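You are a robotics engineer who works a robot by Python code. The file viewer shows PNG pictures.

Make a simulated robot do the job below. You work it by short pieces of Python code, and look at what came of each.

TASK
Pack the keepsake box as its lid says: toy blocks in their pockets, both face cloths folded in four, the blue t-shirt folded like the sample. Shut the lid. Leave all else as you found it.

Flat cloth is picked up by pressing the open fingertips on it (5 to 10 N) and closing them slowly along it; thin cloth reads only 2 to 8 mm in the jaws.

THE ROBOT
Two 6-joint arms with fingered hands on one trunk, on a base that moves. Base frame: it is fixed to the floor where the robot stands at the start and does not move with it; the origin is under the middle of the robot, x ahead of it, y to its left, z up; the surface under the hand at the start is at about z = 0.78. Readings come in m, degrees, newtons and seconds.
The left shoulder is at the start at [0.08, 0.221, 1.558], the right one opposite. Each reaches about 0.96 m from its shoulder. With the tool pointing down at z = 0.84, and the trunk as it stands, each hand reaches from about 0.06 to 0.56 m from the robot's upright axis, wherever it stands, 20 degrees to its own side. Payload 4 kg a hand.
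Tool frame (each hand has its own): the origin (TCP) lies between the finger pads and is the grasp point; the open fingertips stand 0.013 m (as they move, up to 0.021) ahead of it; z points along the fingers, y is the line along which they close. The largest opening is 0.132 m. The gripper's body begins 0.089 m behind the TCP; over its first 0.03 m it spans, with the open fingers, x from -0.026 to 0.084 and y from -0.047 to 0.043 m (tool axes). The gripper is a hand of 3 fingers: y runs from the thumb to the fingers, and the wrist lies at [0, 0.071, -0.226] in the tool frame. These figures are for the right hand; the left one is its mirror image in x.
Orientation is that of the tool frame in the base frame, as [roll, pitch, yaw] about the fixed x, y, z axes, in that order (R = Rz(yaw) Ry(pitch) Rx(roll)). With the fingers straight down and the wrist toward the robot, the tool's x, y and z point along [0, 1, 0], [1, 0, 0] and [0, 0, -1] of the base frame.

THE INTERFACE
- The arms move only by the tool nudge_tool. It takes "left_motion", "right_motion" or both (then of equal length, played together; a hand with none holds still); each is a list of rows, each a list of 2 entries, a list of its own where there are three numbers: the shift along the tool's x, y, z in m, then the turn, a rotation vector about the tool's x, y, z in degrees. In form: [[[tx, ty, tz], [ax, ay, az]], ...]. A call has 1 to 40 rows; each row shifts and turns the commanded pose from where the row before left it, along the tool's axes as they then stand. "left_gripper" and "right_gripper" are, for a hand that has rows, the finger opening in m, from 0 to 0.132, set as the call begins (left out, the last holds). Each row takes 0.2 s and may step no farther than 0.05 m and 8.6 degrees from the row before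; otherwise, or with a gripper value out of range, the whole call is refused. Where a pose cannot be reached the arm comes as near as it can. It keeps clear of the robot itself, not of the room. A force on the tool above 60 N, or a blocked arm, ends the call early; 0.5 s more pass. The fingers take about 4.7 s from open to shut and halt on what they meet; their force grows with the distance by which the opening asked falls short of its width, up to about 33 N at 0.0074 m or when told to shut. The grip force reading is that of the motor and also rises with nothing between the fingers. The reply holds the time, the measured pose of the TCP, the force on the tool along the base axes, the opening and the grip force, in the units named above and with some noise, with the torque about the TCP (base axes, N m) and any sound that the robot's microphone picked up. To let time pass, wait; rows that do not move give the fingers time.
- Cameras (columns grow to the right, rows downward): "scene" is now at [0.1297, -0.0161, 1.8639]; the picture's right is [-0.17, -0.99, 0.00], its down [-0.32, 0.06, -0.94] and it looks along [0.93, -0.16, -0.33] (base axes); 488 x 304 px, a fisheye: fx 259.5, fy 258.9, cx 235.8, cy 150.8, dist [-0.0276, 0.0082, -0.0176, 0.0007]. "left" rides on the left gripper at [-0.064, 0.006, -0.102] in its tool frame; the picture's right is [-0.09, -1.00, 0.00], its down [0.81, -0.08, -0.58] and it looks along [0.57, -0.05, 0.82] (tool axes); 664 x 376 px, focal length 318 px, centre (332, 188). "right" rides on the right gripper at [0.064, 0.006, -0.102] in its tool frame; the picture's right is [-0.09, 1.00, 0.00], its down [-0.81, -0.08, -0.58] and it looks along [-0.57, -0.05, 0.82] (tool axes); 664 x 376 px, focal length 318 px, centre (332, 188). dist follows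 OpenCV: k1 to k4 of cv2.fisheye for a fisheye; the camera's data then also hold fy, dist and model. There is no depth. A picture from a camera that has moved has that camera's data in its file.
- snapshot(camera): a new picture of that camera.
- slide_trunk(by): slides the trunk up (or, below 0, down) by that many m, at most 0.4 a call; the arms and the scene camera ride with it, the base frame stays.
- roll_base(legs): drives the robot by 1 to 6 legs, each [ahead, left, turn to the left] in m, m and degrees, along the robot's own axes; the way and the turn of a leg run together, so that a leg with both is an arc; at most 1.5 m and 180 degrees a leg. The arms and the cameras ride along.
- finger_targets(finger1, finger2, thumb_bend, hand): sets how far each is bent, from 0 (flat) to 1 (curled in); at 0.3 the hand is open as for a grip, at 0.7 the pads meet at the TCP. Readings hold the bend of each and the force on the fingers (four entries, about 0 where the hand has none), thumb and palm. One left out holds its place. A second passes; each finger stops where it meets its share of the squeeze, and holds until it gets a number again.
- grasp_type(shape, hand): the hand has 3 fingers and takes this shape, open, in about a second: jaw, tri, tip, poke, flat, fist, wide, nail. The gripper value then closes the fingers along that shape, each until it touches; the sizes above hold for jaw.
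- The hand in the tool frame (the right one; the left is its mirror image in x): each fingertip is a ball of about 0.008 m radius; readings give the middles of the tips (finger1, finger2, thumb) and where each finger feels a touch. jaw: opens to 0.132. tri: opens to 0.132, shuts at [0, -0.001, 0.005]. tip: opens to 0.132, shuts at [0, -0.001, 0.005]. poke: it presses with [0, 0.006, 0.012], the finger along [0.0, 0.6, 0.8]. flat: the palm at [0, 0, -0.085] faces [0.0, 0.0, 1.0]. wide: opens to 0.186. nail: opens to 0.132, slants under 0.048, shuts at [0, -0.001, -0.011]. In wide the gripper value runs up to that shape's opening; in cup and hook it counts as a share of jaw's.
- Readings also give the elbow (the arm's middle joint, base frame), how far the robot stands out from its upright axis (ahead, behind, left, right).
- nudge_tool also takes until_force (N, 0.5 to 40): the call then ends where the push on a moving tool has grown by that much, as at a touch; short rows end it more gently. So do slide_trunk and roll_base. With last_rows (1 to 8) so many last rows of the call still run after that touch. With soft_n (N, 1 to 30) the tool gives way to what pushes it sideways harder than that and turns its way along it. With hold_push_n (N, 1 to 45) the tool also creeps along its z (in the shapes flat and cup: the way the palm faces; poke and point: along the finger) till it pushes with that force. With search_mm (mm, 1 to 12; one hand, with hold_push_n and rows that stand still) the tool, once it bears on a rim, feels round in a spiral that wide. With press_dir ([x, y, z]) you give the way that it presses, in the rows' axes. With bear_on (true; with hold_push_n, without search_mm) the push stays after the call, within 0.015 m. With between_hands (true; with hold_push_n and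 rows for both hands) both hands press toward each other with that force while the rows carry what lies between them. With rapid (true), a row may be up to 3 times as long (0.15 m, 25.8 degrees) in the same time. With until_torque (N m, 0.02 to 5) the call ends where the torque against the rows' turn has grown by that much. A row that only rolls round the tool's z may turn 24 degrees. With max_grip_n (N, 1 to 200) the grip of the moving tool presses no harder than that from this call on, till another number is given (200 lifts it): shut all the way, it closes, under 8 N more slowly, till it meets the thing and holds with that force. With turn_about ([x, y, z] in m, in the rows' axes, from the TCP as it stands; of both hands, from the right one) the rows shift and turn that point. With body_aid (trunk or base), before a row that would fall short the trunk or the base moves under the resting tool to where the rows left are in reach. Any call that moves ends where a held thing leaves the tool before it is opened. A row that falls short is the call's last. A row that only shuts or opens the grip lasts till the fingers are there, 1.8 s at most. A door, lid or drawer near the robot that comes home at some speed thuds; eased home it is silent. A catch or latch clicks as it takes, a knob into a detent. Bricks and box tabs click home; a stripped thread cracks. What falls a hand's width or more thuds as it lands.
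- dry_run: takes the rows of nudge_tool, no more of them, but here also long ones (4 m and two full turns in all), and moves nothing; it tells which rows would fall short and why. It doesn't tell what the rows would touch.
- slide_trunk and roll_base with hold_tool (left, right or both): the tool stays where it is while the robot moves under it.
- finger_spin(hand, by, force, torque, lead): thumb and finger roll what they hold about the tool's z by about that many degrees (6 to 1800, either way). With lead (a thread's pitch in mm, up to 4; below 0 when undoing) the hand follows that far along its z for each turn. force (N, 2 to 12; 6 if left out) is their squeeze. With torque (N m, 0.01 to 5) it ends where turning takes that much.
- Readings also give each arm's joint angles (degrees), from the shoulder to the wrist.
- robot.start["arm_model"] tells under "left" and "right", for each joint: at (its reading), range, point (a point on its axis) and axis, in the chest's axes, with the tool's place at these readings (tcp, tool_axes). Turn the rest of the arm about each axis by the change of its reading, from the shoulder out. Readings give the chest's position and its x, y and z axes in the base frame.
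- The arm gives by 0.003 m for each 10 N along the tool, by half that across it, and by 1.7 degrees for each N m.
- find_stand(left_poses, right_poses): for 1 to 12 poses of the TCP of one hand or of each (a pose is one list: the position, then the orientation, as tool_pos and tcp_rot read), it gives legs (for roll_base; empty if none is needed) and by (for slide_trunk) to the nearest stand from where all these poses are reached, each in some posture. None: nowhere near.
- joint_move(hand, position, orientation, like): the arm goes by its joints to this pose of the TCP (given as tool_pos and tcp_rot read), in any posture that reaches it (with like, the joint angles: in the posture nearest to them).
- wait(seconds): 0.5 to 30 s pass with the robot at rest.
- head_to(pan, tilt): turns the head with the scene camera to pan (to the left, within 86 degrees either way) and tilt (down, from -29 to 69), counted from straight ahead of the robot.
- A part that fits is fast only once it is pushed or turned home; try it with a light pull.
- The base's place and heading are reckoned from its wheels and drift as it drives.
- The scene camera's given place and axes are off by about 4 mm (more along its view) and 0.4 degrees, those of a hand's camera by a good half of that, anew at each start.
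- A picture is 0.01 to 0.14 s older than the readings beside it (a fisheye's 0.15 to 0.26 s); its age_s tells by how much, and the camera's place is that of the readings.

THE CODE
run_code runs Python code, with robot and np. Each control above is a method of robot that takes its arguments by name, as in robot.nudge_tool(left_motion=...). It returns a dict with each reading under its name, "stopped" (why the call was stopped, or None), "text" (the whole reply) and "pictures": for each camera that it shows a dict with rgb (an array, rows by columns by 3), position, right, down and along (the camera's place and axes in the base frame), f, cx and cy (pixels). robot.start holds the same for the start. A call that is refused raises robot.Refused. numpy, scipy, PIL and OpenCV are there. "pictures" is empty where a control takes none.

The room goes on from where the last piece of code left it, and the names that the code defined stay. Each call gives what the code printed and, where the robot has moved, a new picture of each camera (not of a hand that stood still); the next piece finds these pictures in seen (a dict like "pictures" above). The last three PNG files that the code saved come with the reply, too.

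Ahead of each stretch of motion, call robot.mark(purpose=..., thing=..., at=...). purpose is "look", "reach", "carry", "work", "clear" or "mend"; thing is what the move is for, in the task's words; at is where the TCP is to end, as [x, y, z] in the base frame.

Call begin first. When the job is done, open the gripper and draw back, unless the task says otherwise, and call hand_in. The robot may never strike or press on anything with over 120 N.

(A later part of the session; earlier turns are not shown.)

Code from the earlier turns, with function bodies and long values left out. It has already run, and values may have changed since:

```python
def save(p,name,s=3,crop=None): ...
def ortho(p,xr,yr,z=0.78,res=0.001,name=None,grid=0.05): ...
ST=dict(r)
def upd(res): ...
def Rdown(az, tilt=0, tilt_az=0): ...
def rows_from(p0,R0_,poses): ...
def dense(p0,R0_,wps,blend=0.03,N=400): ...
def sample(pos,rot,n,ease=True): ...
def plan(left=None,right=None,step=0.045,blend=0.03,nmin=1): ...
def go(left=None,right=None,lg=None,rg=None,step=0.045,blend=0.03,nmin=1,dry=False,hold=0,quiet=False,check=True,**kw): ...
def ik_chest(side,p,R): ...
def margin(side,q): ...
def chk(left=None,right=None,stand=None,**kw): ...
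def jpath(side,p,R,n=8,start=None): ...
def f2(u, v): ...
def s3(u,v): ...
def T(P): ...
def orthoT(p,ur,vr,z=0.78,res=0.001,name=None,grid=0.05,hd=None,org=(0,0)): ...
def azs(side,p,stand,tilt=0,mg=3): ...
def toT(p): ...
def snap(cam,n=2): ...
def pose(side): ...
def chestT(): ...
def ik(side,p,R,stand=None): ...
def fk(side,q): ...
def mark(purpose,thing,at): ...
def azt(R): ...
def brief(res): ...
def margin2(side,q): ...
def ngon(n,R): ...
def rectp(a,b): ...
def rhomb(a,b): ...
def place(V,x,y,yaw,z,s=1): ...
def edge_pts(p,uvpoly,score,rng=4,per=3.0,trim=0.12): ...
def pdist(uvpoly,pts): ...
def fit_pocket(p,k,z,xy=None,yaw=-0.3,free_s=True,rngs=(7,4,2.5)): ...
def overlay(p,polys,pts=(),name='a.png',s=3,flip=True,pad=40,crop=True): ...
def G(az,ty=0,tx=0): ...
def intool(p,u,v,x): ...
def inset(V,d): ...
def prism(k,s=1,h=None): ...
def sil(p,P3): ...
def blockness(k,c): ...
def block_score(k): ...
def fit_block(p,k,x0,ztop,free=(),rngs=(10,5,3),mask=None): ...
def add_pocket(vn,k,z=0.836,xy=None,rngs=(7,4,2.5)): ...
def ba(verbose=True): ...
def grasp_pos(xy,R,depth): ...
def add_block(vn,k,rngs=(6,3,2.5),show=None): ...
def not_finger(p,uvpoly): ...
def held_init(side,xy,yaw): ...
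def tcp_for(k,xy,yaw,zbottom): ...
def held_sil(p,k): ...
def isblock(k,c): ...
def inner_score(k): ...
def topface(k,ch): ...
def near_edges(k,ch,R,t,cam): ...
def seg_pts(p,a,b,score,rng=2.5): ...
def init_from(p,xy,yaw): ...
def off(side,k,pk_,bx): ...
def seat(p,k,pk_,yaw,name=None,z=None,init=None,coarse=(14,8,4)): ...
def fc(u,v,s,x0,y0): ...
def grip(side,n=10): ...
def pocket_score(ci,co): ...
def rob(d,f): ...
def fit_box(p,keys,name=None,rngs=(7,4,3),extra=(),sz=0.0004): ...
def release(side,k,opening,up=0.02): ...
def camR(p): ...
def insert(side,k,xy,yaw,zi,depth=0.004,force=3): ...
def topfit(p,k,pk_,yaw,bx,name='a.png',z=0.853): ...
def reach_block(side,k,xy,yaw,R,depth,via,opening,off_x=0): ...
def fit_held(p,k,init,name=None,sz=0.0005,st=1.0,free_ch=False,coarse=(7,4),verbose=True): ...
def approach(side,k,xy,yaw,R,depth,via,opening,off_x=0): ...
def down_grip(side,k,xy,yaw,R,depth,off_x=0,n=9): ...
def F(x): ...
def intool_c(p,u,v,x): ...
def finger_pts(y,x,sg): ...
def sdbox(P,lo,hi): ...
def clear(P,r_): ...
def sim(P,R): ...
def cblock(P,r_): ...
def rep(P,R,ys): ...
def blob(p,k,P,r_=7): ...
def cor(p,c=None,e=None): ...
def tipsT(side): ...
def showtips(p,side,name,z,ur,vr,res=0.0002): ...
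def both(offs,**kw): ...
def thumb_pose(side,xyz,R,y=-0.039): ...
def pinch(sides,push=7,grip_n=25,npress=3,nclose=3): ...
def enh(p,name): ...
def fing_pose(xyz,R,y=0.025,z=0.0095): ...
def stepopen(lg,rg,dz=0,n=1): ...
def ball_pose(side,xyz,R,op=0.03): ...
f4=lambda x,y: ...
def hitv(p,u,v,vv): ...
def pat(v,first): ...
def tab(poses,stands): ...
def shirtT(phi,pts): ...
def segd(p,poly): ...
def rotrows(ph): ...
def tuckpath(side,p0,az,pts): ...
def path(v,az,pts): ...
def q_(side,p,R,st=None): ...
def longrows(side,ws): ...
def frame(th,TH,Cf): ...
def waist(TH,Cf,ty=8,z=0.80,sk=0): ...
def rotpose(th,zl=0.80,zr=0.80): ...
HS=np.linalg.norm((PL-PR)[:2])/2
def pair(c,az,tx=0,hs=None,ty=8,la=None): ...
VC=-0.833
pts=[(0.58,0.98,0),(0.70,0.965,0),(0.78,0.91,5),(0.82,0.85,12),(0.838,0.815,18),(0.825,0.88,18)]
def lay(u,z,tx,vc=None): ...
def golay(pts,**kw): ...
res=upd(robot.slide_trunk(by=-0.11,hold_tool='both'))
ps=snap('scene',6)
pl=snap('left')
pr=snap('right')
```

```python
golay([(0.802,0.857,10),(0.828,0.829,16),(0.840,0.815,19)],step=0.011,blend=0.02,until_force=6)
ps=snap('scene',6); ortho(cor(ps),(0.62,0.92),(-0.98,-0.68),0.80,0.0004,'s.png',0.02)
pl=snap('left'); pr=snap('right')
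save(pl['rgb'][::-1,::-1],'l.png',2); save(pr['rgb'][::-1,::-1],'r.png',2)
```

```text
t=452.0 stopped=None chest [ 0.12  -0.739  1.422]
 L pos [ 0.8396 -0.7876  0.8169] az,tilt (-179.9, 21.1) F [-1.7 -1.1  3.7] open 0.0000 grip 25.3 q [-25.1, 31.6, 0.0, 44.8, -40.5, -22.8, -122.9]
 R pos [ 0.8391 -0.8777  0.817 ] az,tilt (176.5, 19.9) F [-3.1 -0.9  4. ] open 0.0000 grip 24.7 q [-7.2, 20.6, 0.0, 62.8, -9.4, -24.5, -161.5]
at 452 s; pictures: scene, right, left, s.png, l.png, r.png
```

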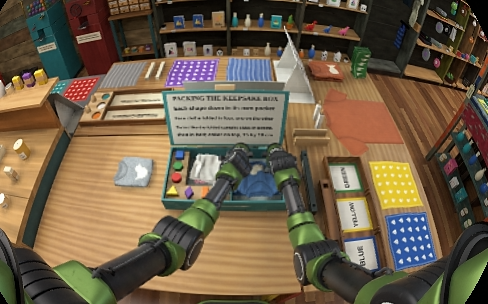

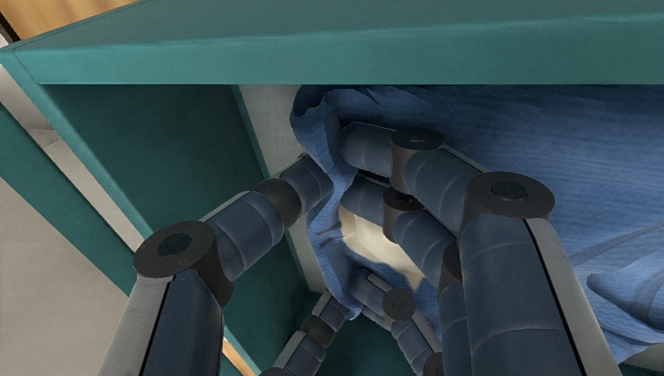

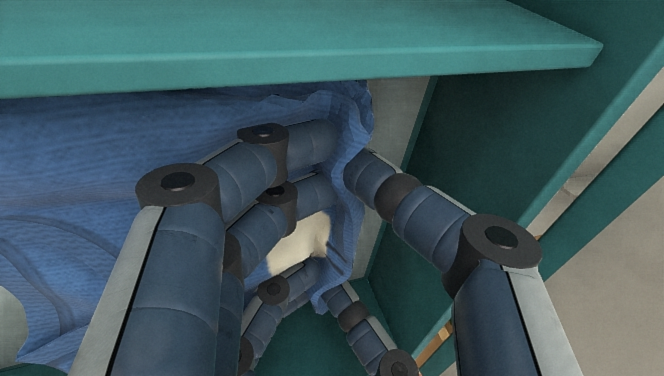

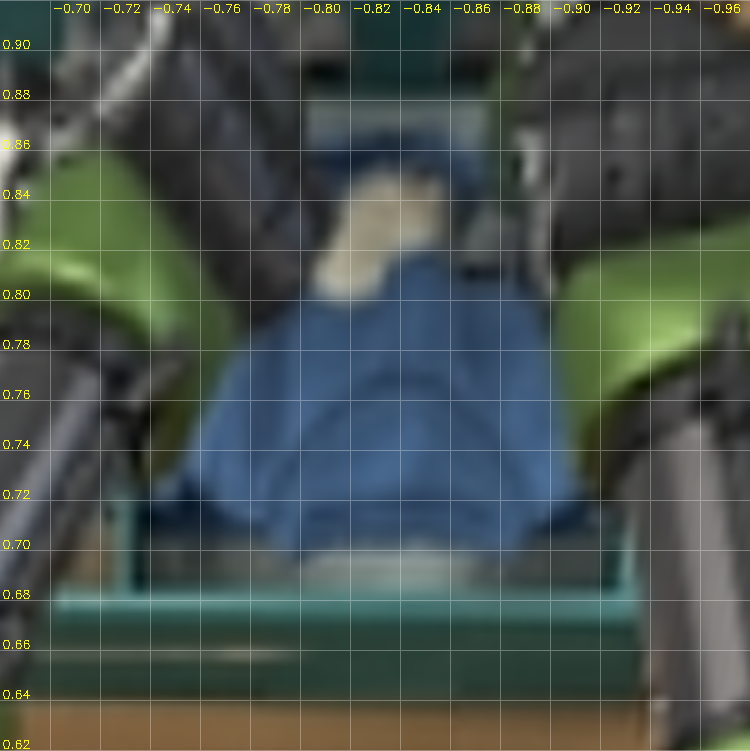

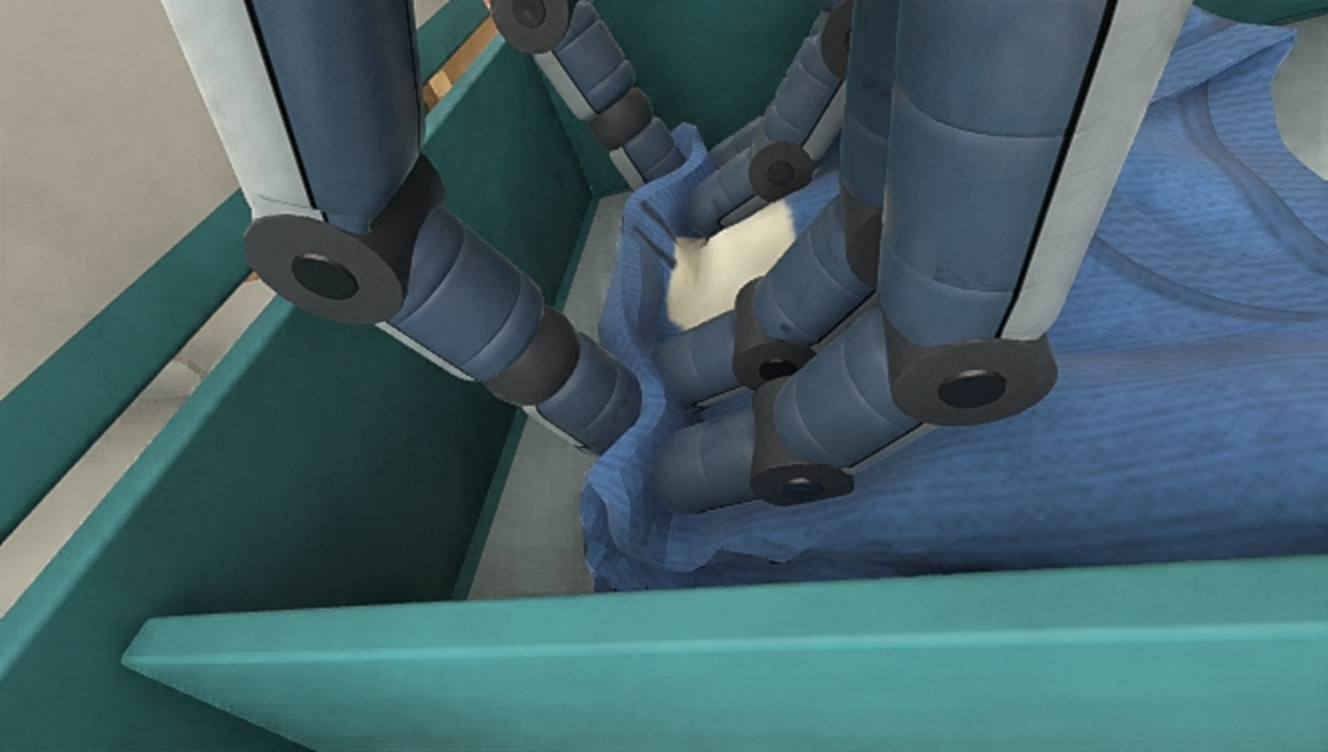

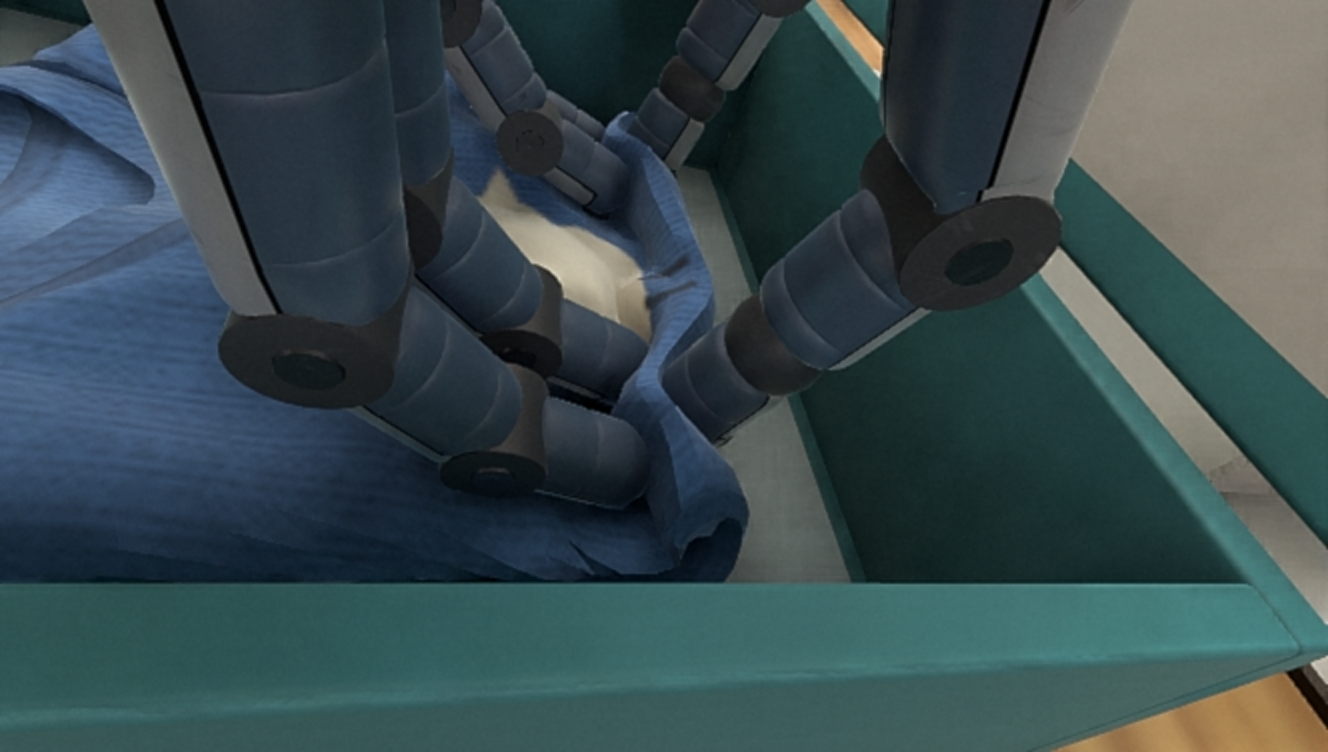

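```python
mark('clear','blue t-shirt',[0.80,VC,0.93])
both([np.array([-0.001,0,0.004])])
stepopen(0.018,0.018,0.003,2)
PL,RL=pose('left'); PR,RR=pose('right')
Lw=[(PL+[-0.003,0.001,0.03],RL),(PL+[-0.02,0.02,0.07],G(-176,9,12)),(np.array([0.79,-0.735,0.93]),G(-172,5,5))]
Rw=[(PR+[-0.003,-0.001,0.03],RR),(PR+[-0.02,-0.012,0.07],G(172,-7,12)),(np.array([0.79,-0.905,0.93]),G(165,-3,5))]
go(Lw,Rw,step=0.016,blend=0.015)
ps=snap('scene',8); ortho(cor(ps),(0.62,0.92),(-0.98,-0.68),0.80,0.0004,'s.png',0.02)
pl=snap('left'); pr=snap('right')
save(pl['rgb'][::-1,::-1],'l.png',2); save(pr['rgb'][::-1,::-1],'r.png',2)
```

```text
t=452.7 stopped=None chest [ 0.122 -0.739  1.422]
 L pos [ 0.8394 -0.7871  0.8195] az,tilt (-179.9, 21.1) F [-0.3 -1.1  0.7] open 0.0000 grip 24.4 q [-25.1, 31.0, 0.0, 46.5, -39.1, -23.6, -124.4]
 R pos [ 0.8387 -0.8781  0.8193] az,tilt (176.5, 19.9) F [-1.6 -0.7  0.8] open 0.0000 grip 24.6 q [-7.1, 20.2, 0.0, 63.9, -9.1, -25.2, -161.8]
t=454.6 stopped=None chest [ 0.122 -0.739  1.422]
 L pos [ 0.8394 -0.7875  0.8225] az,tilt (-179.8, 21.1) F [ 0.3 -0.1  0.9] open 0.0112 grip 2.1 q [-25.1, 30.7, 0.0, 47.5, -38.3, -24.1, -125.3]
 R pos [ 0.8387 -0.8781  0.8224] az,tilt (176.5, 20.0) F [ 0.6 -0.8  0.3] open 0.0173 grip 0.2 q [-7.2, 20.0, 0.0, 64.8, -9.1, -25.7, -161.9]
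None
[[0.8314, -0.7769, 0.812], [0.8288, -0.8003, 0.8167], [0.8514, -0.7884, 0.8244]] [[0.8241, -0.8884, 0.8109], [0.8247, -0.8647, 0.8128], [0.8584, -0.8786, 0.8254]] [0.0, 0.0, 0.0, 0.0, 0.0, 0.0] [0.0, 0.0, 0.0, 0.1, 0.0, 0.0]
t=457.2 stopped=None chest [ 0.122 -0.739  1.422]
 L pos [ 0.7899 -0.7348  0.9302] az,tilt (-172.0, 7.4) F [ 0.7 -0.3  0.7] open 0.0173 grip 0.1 q [-23.0, 25.8, 0.0, 78.5, -20.1, -63.1, -145.0]
 R pos [ 0.7889 -0.904   0.9305] az,tilt (165.0, 6.1) F [ 0.3 -1.  -0.3] open 0.0173 grip 0.0 q [-7.6, 20.0, 0.0, 87.7, -15.0, -64.7, -155.2]
at 457 s; pictures: scene, right, left, s.png, l.png, r.png
```

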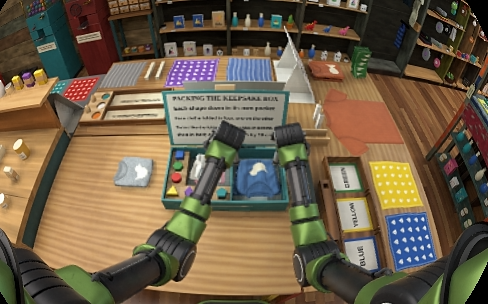

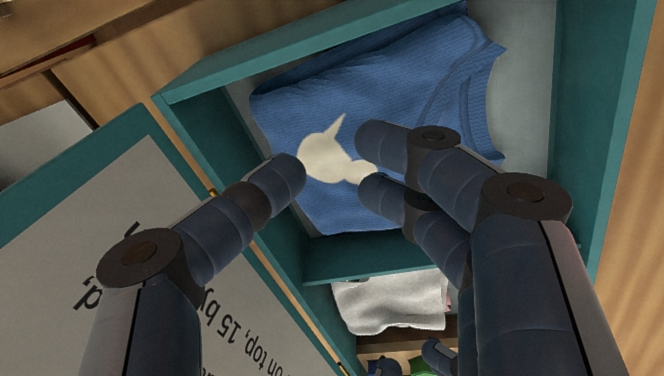

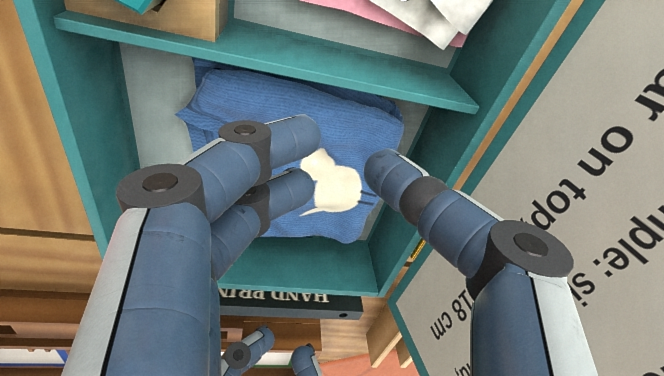

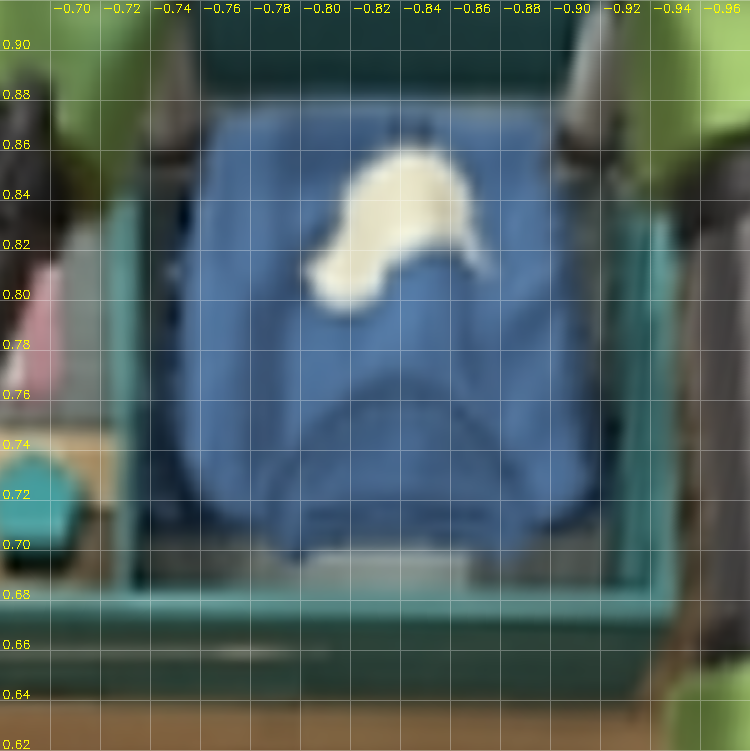

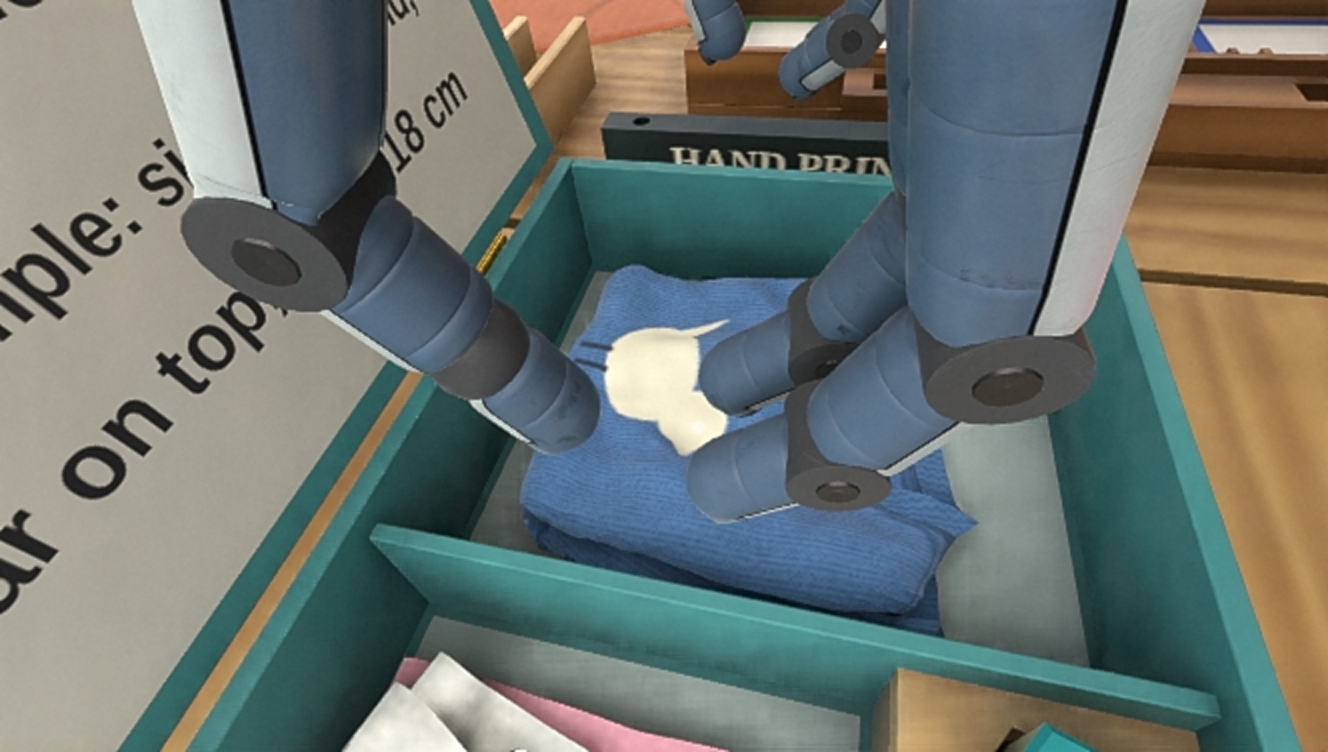

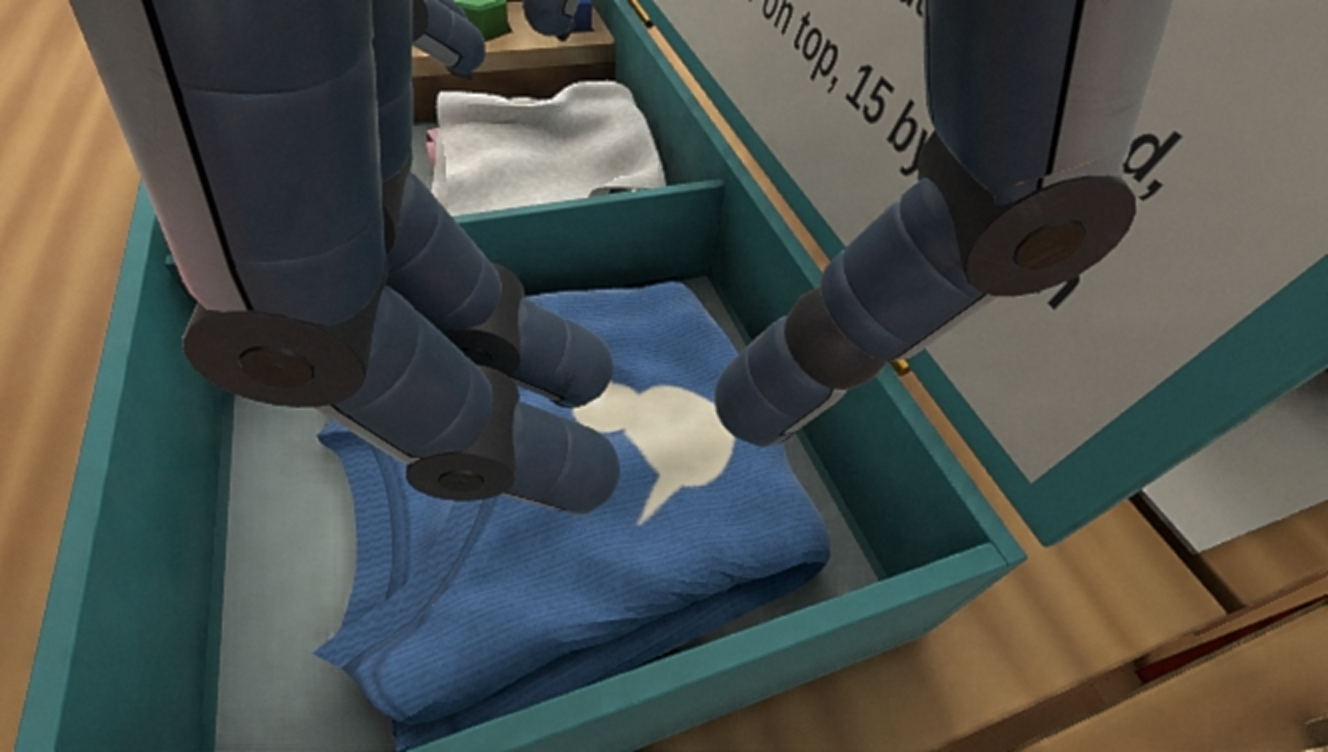

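```python
def ortho2(p,z,name,gain=1.0):
    q=dict(cor(p)); q['rgb']=(255*np.clip((p['rgb']/255.)**0.7*gain,0,1)).astype(np.uint8)
    ortho(q,(0.64,0.92),(-0.96,-0.70),z,0.0003,name,0.02)
ortho2(pl,0.795,'l.png'); ortho2(pr,0.795,'r.png',1.2); ortho2(snap('scene',12),0.795,'s.png',1.2)
```

```text
at 457 s; pictures: l.png, r.png, s.png
```

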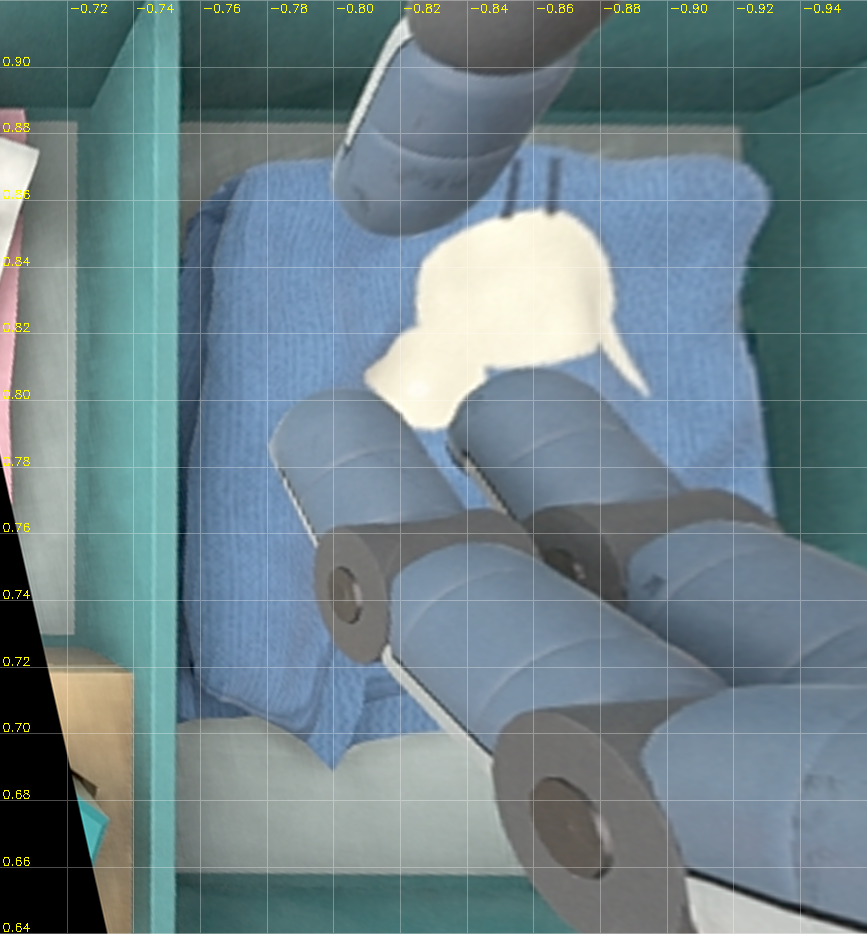

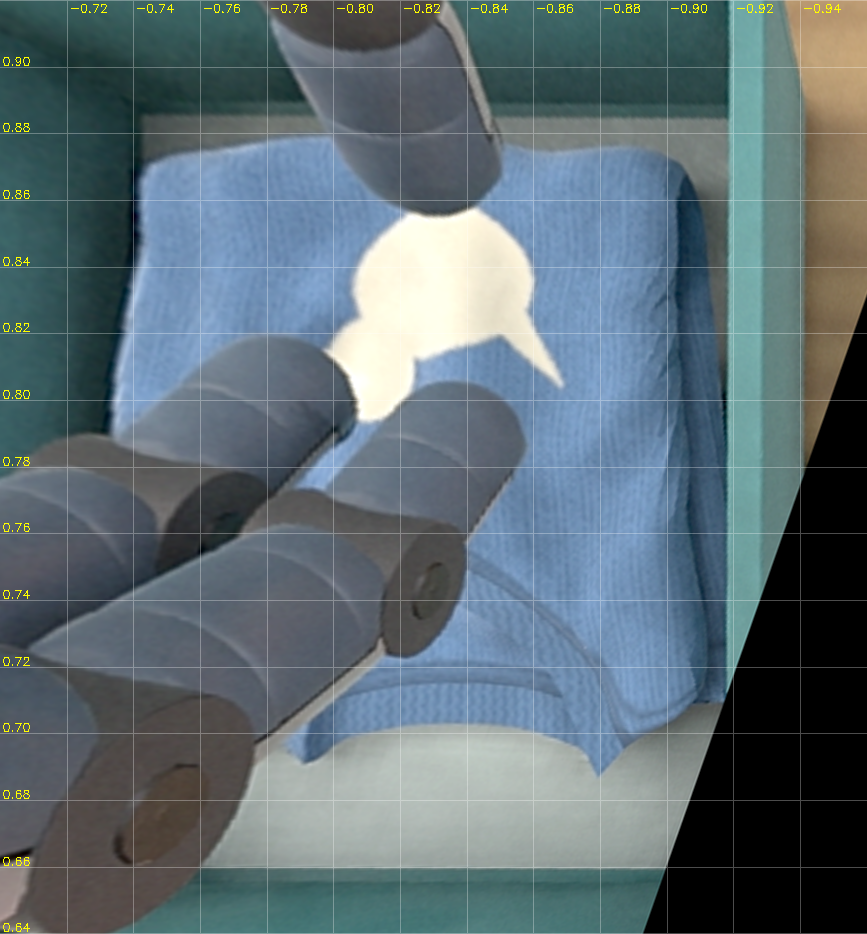

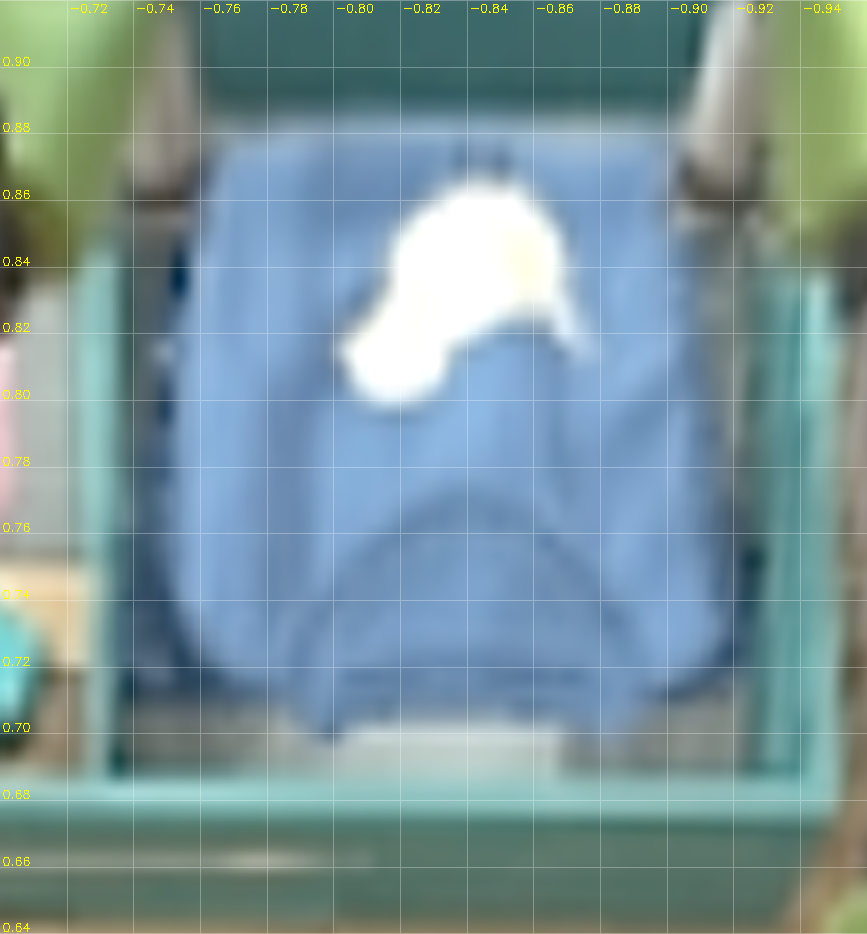

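```python
Lw=[(np.array([0.72,-0.64,0.96]),G(-165,0,5)),(np.array([0.56,-0.46,0.97]),G(-140,0,0))]
Rw=[(np.array([0.765,-0.885,0.935]),G(140,0,3)),(np.array([0.735,-0.832,0.90]),G(90,0,0))]
chk(Lw,Rw,step=0.03); print(q_('right',[0.735,-0.832,0.80],G(90)))
mark('mend','blue t-shirt',[0.735,-0.832,0.80])
go(Lw,Rw,rg=0.132,step=0.018,blend=0.04)
res=upd(robot.finger_targets(finger1=0.23,finger2=0.23,thumb_bend=0.23,hand='right')); brief(res); print(ST['right_fingertips'],ST['right_bend'])
print(tipsT('right').round(4).tolist())
ps=snap('scene',8); pr=snap('right')
save(pr,'r0.png',2); ortho2(pr,0.792,'r.png',1.2); ortho2(pr,0.852,'r2.png',1.2)
```

```text
left margins [26, 25, 25, 24, 23, 23, 24, 24, 24, 24, 24, 24, 21, 19, 19] end [   2.   -6.    0.  128.  -23.  -89. -149.]
right margins [20, 26, 32, 38, 35, 32, 29, 25, 22, 19, 16, 13, 10, 8, 6] end [ -20.   32.    0.   65.  -39. -108.  -79.]
(22, [-20.0, 35.0, 0.0, 42.0, -37.0, -93.0, -66.0])
t=463.4 stopped=None chest [ 0.121 -0.738  1.422]
 L pos [ 0.5583 -0.4599  0.9713] az,tilt (-139.8, 0.3) F [ 0.2 -0.4 -0.4] open 0.0173 grip 0.2 q [1.9, -6.2, 0.0, 129.0, -23.6, -89.5, -148.8]
 R pos [ 0.7352 -0.8316  0.8996] az,tilt (89.9, 0.5) F [ 1.  -1.1  0.1] open 0.1313 grip 0.1 q [-20.5, 31.1, 0.0, 66.1, -40.0, -108.6, -78.6]
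t=464.2 stopped=None chest [ 0.121 -0.738  1.422]
 L pos [ 0.5583 -0.4601  0.9717] az,tilt (-139.8, 0.3) F [ 0.7 -0.4 -0.2] open 0.0173 grip 0.0 q [1.9, -6.2, 0.0, 129.0, -23.6, -89.6, -148.8]
 R pos [ 0.7353 -0.8321  0.8998] az,tilt (89.9, 0.5) F [ 0.8 -0.8  0.4] open 0.1493 grip 0.1 q [-20.4, 31.1, 0.0, 66.2, -40.0, -108.6, -78.7]
[[0.0114, 0.0821, 0.0014], [-0.012, 0.0817, 0.0024], [0.0, -0.0818, 0.0009]] [0.23, 0.23, 0.26]
[[0.724, -0.75, 0.8977], [0.7474, -0.7504, 0.8967], [0.7351, -0.9139, 0.8996]]
at 464 s; pictures: scene, right, left, r0.png, r.png, r2.png
```

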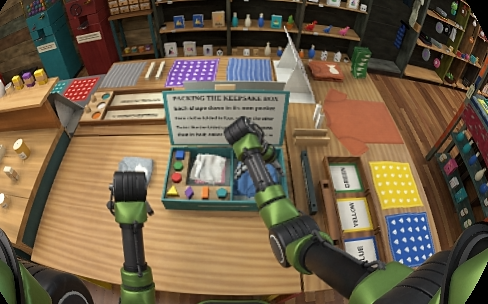

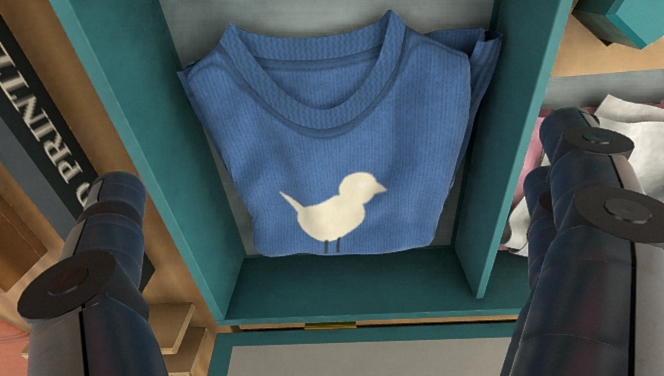

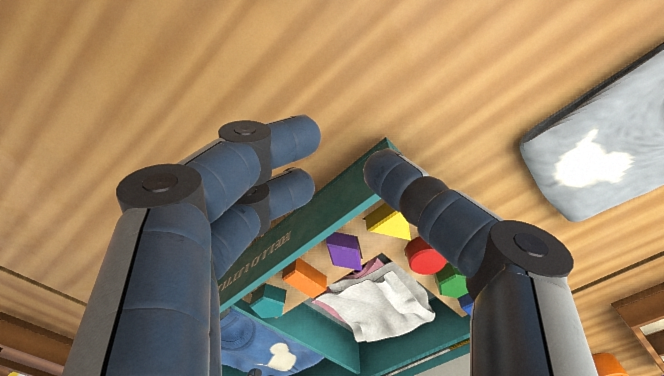

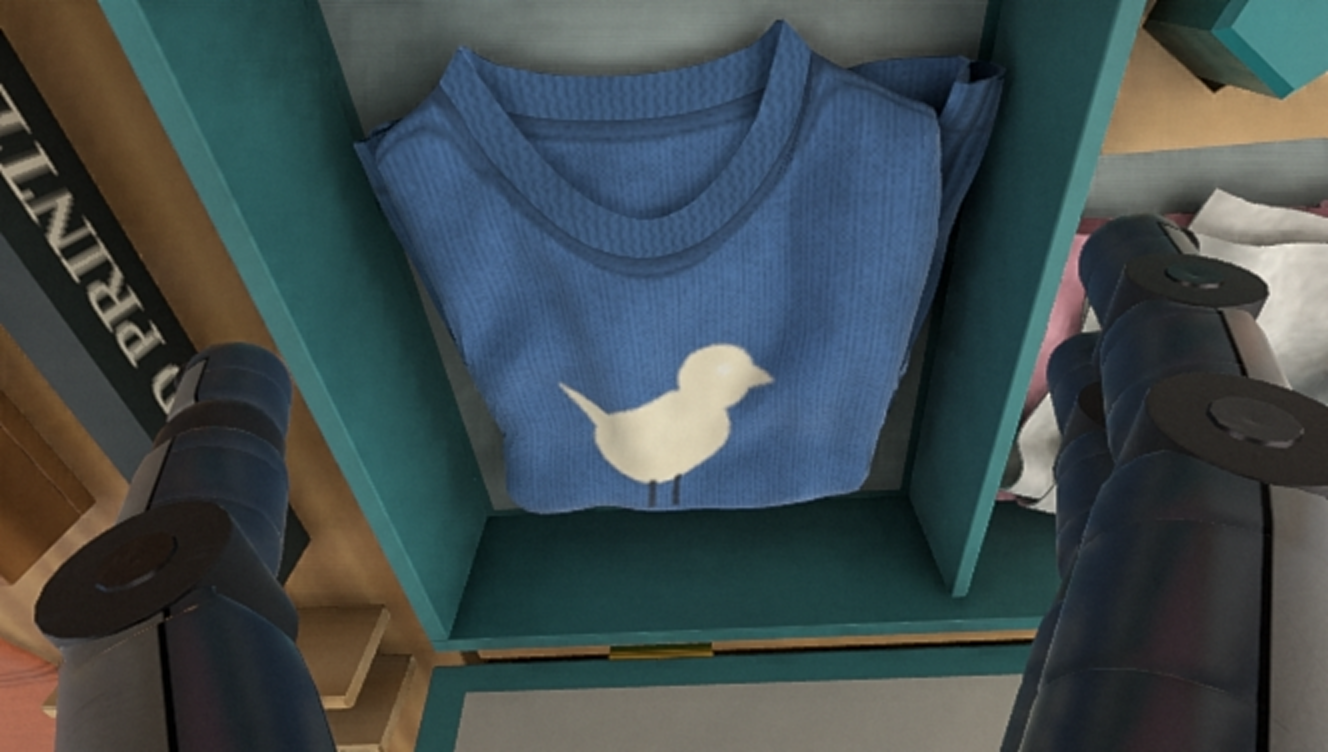

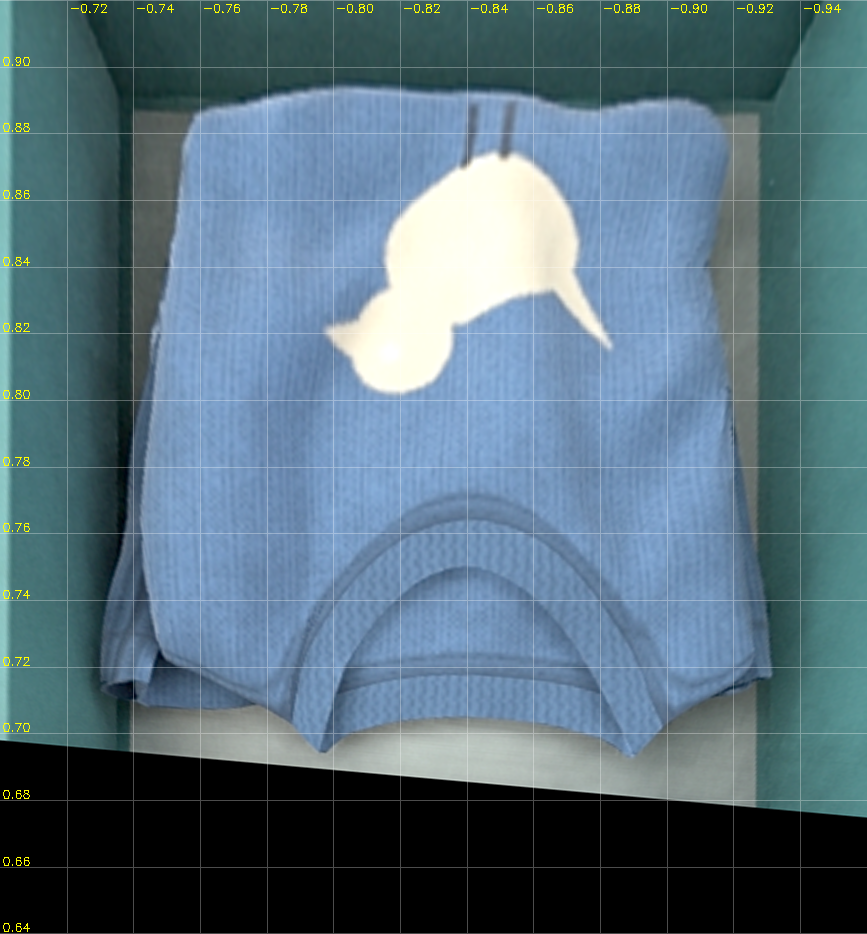

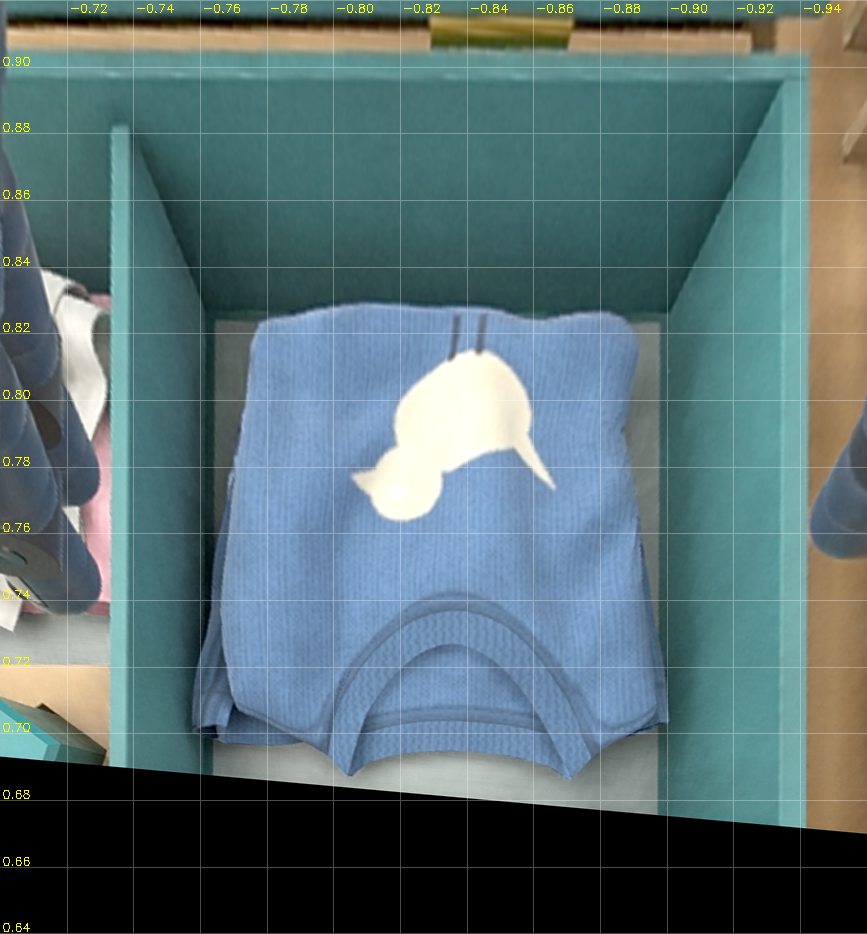

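```python
res=upd(robot.finger_targets(finger1=0.20,finger2=0.20,thumb_bend=0.235,hand='right')); print(ST['right_fingertips'],ST['right_bend'])
t=np.array(ST['right_fingertips']); mid=((t[0,1]+t[1,1])/2+t[2,1])/2; print('mid',mid)
go(right=[(np.array([0.735,-0.834-mid,0.862]),G(90))],step=0.015)
print(tipsT('right').round(4).tolist(),ST['right_fingertips'])
pr=snap('right'); save(pr,'r0.png',2); ortho2(pr,0.853,'r2.png',1.2)
```

```text
[[0.0122, 0.0835, 0.0001], [-0.0126, 0.0847, -0.0008], [0.0, -0.0818, 0.0009]] [0.2, 0.2, 0.26]
mid 0.0011500000000000052
t=466.4 stopped=None chest [ 0.121 -0.738  1.422]
 L pos [ 0.5583 -0.4602  0.9717] az,tilt (-139.8, 0.3) F [ 0.6 -0.5 -0.2] open 0.0173 grip 0.0 q [1.9, -6.2, 0.0, 129.0, -23.6, -89.6, -148.8]
 R pos [ 0.7352 -0.835   0.8617] az,tilt (89.8, 0.4) F [ 0.3 -1.   0.1] open 0.1522 grip 0.0 q [-19.8, 31.1, 0.0, 60.0, -38.0, -103.4, -75.0]
[[0.7233, -0.7515, 0.8622], [0.7481, -0.7504, 0.8631], [0.7349, -0.9168, 0.8602]] [[0.0122, 0.0835, 0.0001], [-0.0126, 0.0847, -0.0008], [0.0, -0.0818, 0.0009]]
at 466 s; pictures: scene, right, r0.png, r2.png
```

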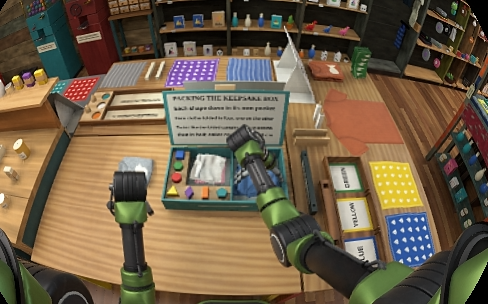

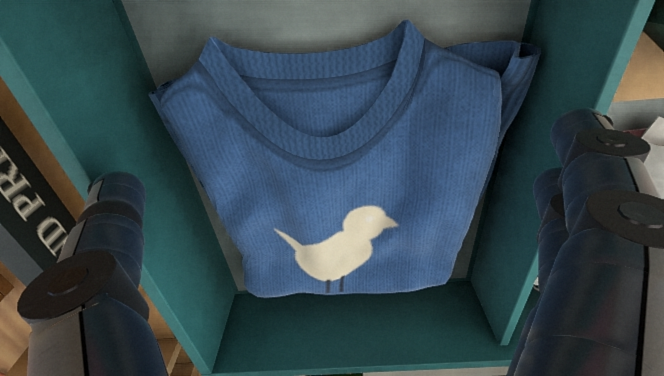

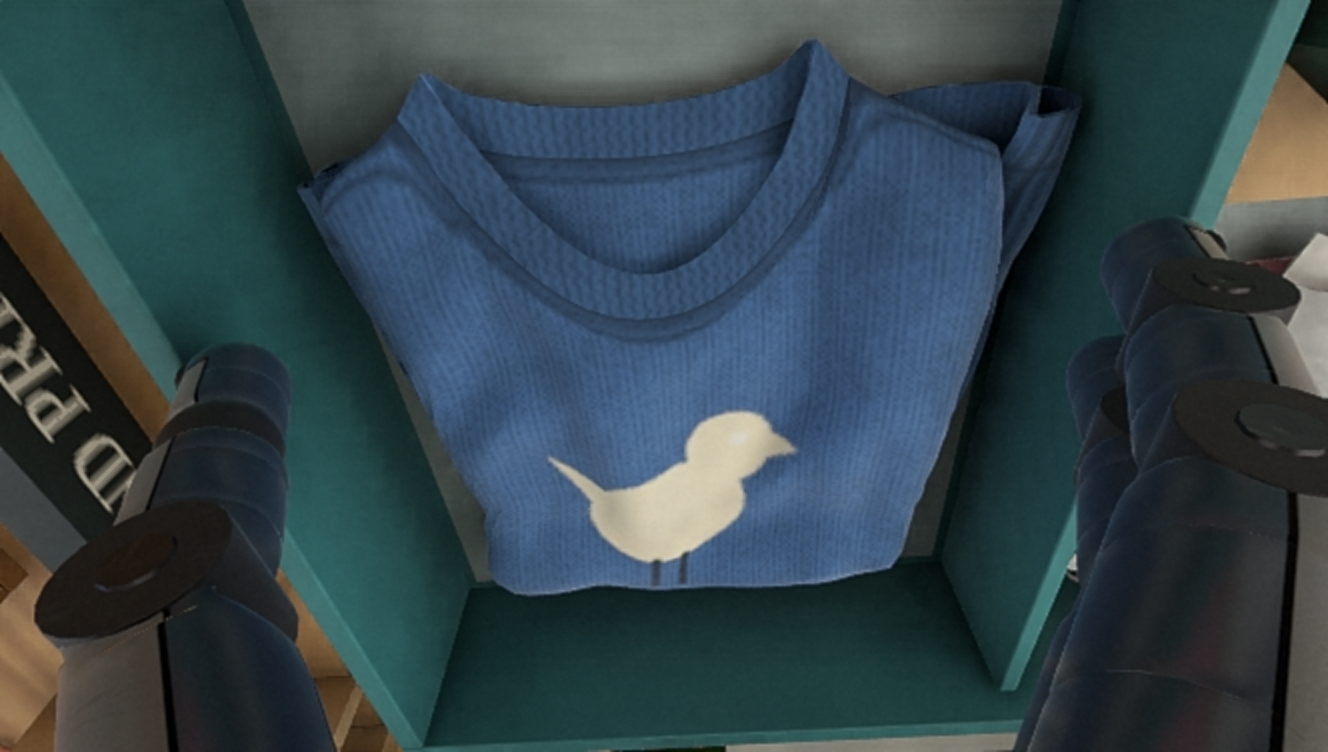

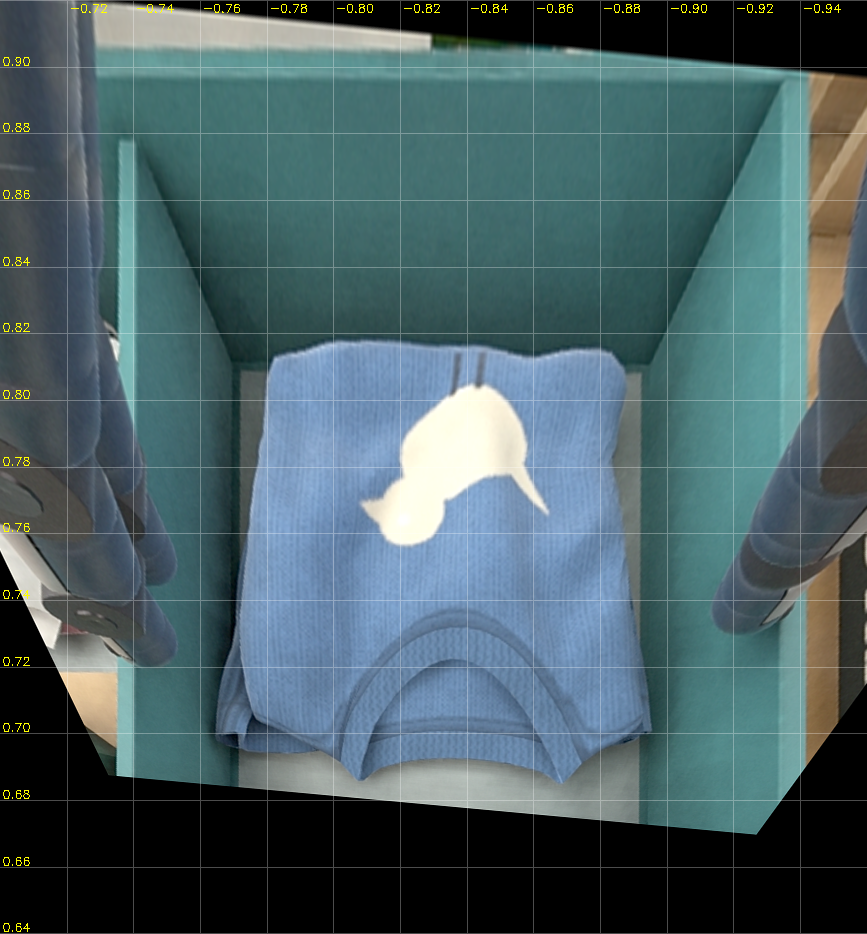

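```python
go(right=[(np.array([0.733,-0.8325,0.85]),G(90)),(np.array([0.733,-0.8325,0.799]),G(90))],step=0.005,blend=0.005,until_force=3)
print(tipsT('right').round(4).tolist())
pr=snap('right'); save(pr,'r0.png',2)
```

```text
t=469.8 stopped=stopped in row 14 (right hand): the force on the tool changed by as much as was asked; the commanded pose now lies on the row's line, as far along as the tool got chest [ 0.121 -0.738  1.422]
 L pos [ 0.5586 -0.4607  0.9708] az,tilt (-139.8, 0.3) F [ 0.4 -0.7  0.3] open 0.0173 grip 0.2 q [1.8, -6.2, 0.0, 128.9, -23.7, -89.5, -148.6]
 R pos [ 0.7336 -0.8328  0.8049] az,tilt (90.4, 0.3) F [ 1.4 -0.7  2.2] open 0.1533 grip 0.1 q [-20.3, 33.6, 0.0, 46.1, -37.6, -94.6, -68.0]
[[0.7203, -0.7477, 0.8044], [0.7456, -0.748, 0.8052], [0.7341, -0.9155, 0.8055]]
at 470 s; pictures: scene, right, r0.png
```

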